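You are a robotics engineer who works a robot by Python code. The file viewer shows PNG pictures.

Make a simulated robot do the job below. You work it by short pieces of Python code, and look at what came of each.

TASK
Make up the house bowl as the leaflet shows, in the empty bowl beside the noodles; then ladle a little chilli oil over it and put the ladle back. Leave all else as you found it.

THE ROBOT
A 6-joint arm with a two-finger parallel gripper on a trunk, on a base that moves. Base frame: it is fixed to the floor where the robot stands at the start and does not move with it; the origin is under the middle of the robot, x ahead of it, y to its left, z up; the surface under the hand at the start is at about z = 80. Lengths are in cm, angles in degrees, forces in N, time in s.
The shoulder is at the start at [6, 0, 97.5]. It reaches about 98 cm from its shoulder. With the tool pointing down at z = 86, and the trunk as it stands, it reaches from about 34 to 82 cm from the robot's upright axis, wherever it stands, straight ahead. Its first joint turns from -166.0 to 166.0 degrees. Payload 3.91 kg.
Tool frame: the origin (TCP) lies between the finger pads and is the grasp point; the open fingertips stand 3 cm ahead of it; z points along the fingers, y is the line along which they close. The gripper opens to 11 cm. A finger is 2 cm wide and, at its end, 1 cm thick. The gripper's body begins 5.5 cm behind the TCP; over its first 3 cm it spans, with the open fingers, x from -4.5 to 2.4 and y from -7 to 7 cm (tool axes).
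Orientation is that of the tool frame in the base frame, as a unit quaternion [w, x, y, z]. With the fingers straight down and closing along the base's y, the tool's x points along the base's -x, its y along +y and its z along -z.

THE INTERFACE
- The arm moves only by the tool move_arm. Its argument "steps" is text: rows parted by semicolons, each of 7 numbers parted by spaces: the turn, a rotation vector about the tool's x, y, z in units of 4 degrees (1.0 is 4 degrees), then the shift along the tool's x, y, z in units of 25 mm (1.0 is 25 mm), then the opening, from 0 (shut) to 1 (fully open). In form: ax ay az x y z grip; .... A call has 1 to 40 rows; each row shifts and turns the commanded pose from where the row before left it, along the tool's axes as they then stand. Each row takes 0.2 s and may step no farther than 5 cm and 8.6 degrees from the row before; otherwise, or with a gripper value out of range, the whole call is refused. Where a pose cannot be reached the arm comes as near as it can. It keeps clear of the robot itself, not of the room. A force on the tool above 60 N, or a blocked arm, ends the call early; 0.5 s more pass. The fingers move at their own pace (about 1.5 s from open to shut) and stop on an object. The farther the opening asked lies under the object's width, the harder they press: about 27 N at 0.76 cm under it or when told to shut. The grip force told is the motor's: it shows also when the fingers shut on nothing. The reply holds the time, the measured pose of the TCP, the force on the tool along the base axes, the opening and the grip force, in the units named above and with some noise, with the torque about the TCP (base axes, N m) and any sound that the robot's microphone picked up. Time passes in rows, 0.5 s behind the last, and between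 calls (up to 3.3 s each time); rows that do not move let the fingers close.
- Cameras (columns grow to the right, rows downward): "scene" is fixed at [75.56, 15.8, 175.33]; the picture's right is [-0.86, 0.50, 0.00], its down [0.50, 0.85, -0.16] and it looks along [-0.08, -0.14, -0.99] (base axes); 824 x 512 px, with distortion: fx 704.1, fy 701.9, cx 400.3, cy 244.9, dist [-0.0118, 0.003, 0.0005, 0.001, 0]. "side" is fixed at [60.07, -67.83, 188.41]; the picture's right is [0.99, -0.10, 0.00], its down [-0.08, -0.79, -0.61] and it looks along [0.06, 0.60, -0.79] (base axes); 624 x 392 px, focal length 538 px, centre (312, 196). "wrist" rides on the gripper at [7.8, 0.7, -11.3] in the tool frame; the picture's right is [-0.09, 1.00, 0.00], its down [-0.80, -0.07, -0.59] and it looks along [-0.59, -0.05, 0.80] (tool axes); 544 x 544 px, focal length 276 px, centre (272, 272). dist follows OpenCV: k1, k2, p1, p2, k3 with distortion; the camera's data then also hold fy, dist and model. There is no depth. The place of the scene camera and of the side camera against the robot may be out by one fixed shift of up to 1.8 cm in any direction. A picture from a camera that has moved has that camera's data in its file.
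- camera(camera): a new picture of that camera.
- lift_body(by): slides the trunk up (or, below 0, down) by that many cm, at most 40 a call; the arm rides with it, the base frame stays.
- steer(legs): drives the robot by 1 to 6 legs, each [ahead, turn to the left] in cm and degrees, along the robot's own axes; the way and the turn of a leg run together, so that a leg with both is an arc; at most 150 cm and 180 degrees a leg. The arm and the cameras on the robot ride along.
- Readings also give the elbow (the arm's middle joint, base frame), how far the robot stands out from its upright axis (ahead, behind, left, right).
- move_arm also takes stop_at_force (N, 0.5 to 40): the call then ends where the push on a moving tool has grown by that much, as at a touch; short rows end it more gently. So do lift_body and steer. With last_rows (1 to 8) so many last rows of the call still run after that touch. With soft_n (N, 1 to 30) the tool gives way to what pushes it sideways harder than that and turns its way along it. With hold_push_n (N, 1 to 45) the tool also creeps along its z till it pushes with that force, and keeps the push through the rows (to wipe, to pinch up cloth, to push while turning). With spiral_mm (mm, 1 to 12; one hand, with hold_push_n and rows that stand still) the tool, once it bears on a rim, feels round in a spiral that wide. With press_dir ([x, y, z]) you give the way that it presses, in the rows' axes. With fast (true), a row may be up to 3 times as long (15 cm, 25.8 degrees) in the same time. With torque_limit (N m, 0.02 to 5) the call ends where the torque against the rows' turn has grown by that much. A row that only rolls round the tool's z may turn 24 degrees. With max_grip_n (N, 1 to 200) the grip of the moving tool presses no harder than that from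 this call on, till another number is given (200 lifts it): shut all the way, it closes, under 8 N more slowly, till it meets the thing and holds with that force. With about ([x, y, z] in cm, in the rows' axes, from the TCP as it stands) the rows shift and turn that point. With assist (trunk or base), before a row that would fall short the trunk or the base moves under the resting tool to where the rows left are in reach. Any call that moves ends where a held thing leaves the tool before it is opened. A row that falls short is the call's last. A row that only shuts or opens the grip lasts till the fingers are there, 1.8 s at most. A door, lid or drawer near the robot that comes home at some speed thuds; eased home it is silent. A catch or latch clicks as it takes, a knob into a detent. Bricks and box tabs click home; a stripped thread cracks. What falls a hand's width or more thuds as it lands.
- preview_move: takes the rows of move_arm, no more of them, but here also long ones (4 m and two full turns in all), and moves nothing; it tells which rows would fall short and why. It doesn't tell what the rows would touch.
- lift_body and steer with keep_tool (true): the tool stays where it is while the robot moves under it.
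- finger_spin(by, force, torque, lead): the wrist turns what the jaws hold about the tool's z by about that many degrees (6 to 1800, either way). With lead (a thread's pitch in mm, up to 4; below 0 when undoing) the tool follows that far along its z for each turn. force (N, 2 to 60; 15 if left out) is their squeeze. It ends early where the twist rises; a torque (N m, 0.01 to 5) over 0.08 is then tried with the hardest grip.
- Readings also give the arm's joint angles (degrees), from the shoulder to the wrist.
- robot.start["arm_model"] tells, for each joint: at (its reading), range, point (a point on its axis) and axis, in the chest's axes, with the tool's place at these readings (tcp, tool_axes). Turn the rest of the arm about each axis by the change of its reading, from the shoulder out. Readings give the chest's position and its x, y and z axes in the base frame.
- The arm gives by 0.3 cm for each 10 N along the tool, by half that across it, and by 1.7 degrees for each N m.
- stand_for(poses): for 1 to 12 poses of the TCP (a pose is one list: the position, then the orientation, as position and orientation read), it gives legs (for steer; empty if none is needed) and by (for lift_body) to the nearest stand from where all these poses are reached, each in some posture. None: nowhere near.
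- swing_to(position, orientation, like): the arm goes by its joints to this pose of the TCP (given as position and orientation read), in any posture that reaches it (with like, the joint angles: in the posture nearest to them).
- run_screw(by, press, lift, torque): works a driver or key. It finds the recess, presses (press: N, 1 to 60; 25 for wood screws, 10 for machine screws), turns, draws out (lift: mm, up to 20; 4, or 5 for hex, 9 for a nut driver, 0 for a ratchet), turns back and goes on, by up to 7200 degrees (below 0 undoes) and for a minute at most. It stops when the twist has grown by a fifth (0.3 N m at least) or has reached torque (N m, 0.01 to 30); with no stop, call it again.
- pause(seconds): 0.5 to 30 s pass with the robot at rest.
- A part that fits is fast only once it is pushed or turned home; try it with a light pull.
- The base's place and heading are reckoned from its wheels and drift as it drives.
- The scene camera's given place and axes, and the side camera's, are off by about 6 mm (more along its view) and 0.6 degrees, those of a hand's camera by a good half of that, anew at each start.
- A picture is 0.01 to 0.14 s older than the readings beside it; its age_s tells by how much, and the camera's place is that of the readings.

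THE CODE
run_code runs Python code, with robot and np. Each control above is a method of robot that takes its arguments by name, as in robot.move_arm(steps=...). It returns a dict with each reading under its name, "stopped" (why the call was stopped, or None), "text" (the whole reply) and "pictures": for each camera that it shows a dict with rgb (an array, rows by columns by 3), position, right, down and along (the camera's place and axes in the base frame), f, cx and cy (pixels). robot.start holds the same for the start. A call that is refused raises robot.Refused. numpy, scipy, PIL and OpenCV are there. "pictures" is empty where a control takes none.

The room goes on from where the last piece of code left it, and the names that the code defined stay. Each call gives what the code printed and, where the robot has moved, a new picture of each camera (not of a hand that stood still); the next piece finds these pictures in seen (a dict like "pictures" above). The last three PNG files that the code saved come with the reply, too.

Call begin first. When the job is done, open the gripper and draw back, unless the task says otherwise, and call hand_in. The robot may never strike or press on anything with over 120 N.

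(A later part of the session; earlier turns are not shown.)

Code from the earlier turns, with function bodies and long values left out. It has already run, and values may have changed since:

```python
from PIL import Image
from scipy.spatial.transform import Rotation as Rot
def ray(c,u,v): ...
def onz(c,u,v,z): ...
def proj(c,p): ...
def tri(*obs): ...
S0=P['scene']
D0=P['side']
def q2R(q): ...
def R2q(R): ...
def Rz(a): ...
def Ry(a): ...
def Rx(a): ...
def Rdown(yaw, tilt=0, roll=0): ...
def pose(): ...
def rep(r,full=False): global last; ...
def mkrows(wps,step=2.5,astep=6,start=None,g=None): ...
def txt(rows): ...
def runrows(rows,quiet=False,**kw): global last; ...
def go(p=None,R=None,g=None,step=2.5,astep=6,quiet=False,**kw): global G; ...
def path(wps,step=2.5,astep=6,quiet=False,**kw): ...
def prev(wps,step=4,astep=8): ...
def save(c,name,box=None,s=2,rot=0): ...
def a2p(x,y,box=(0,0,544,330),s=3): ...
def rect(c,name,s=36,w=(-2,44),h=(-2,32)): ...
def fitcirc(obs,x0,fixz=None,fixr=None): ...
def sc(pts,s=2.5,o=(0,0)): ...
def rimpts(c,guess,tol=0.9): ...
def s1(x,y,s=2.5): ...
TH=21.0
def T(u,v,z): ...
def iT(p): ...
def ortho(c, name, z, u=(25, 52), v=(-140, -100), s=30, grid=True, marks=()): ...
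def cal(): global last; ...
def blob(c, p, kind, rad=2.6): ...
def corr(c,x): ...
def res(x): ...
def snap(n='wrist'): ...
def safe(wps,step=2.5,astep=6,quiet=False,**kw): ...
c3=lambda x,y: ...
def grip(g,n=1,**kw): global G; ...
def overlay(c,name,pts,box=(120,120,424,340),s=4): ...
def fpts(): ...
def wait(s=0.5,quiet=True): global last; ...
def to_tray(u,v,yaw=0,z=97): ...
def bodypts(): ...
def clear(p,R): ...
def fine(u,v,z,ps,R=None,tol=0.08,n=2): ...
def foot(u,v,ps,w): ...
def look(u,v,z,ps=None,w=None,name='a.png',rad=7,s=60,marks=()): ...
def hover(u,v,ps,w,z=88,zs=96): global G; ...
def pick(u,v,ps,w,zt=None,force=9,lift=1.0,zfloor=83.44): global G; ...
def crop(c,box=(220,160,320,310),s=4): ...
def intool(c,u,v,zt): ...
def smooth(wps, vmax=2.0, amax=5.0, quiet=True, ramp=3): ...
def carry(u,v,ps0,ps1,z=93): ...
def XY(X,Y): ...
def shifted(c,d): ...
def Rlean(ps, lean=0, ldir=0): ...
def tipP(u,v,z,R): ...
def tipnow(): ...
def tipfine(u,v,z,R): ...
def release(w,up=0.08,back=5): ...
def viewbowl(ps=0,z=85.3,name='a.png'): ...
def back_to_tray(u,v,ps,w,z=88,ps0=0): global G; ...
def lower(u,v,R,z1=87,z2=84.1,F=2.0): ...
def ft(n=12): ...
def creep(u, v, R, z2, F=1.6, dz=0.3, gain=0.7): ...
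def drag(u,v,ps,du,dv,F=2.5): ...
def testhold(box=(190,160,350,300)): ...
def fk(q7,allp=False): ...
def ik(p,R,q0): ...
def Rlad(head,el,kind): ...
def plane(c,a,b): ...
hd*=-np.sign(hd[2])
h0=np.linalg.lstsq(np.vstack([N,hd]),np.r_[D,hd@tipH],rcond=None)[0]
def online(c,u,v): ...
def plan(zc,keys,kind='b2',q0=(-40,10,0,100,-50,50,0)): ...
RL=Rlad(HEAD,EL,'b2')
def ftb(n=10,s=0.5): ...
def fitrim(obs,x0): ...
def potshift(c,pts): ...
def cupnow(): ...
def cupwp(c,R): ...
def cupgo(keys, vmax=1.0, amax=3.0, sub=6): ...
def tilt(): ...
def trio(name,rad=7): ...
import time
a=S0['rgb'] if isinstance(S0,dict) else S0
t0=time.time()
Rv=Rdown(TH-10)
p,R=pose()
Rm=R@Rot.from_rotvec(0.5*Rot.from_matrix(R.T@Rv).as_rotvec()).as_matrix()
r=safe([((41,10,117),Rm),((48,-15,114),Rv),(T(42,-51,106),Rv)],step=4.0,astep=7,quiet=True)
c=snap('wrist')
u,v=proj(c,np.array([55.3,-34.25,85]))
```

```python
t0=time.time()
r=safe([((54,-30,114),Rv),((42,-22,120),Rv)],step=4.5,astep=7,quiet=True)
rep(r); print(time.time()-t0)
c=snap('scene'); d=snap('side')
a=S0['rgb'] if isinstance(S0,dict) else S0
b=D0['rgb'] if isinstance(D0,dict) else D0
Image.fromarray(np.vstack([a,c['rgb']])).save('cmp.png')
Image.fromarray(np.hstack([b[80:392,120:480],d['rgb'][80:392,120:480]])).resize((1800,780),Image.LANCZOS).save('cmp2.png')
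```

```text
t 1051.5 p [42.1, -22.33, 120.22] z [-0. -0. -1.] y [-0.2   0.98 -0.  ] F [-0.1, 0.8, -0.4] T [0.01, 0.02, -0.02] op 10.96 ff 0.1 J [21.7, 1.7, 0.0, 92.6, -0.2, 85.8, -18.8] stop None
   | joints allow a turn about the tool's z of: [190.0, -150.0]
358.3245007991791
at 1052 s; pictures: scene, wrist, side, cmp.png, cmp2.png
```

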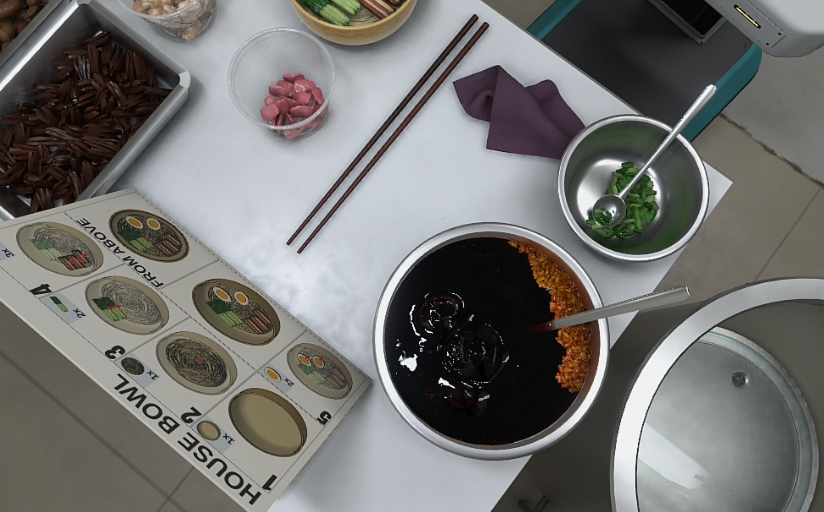

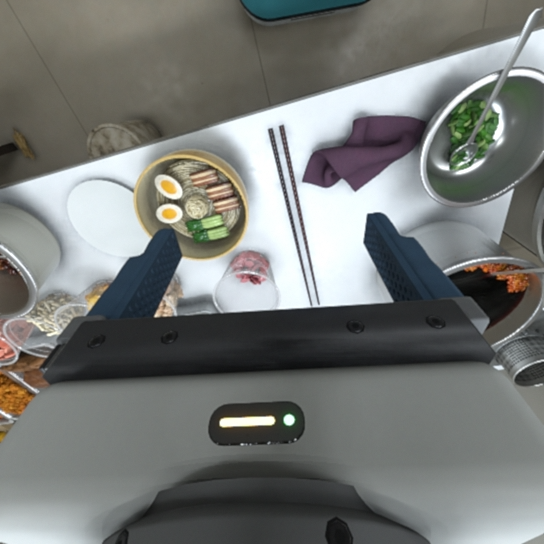

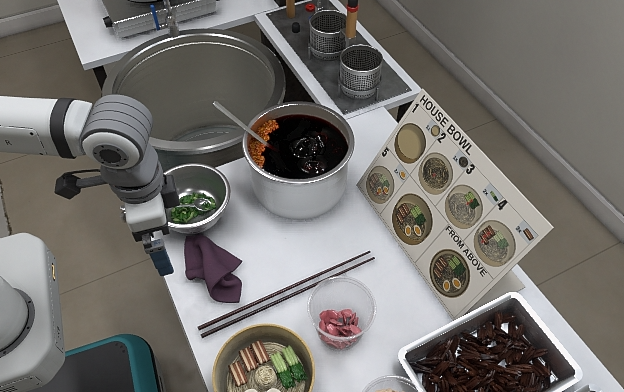

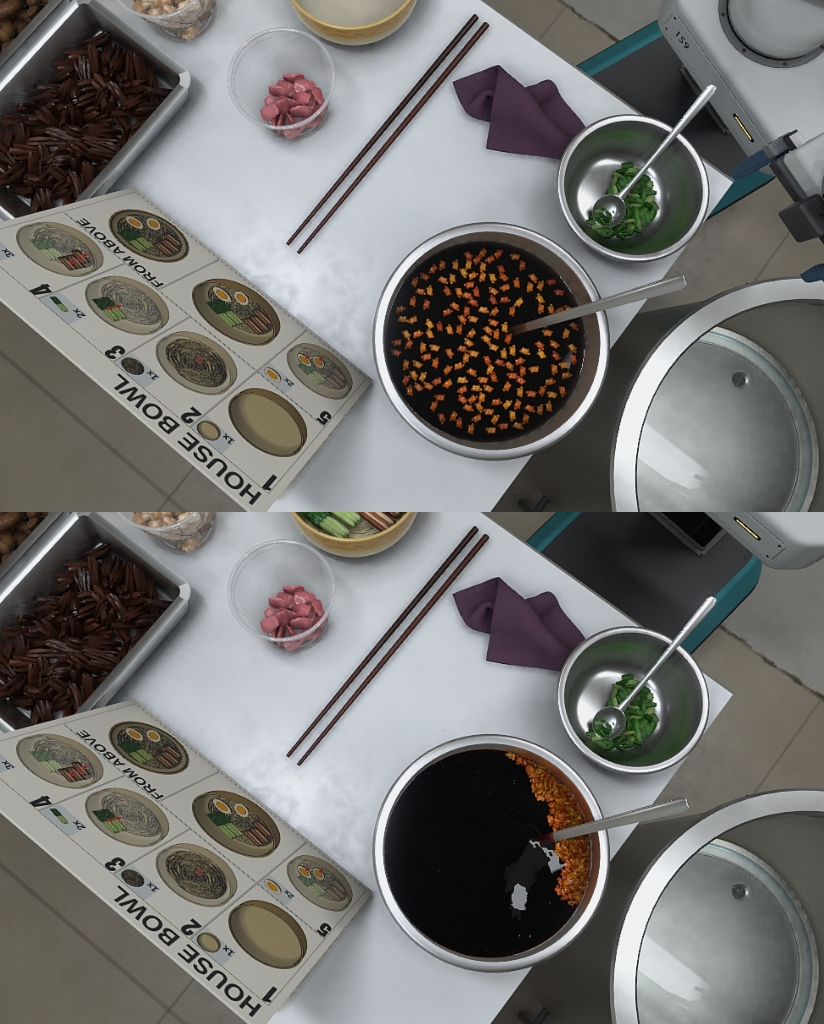

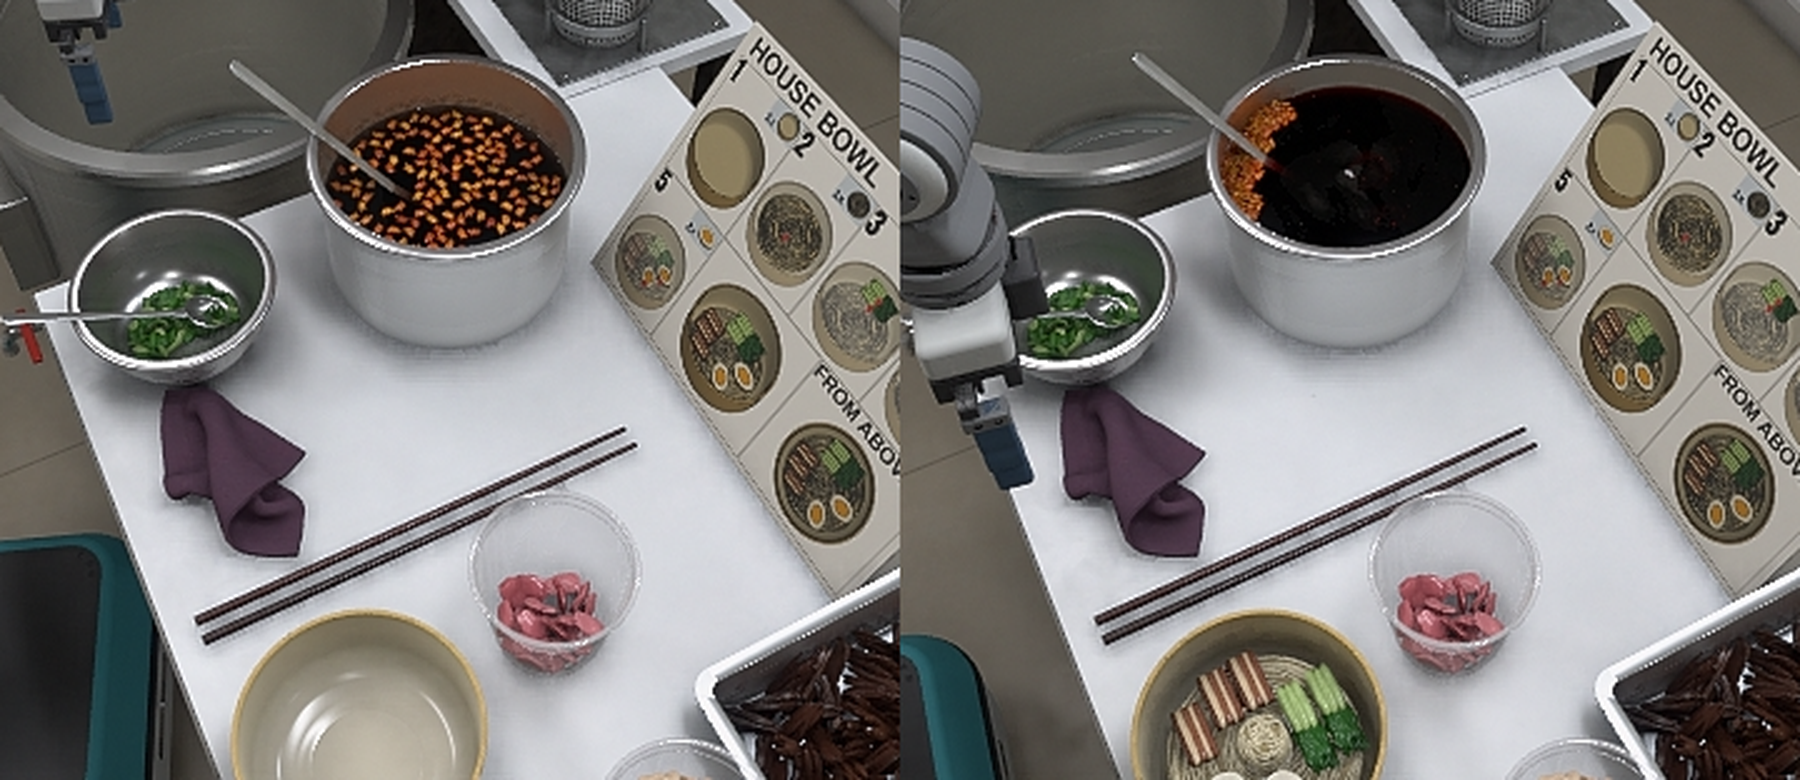

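Request:
hand_in()

```text
Handed in.
```

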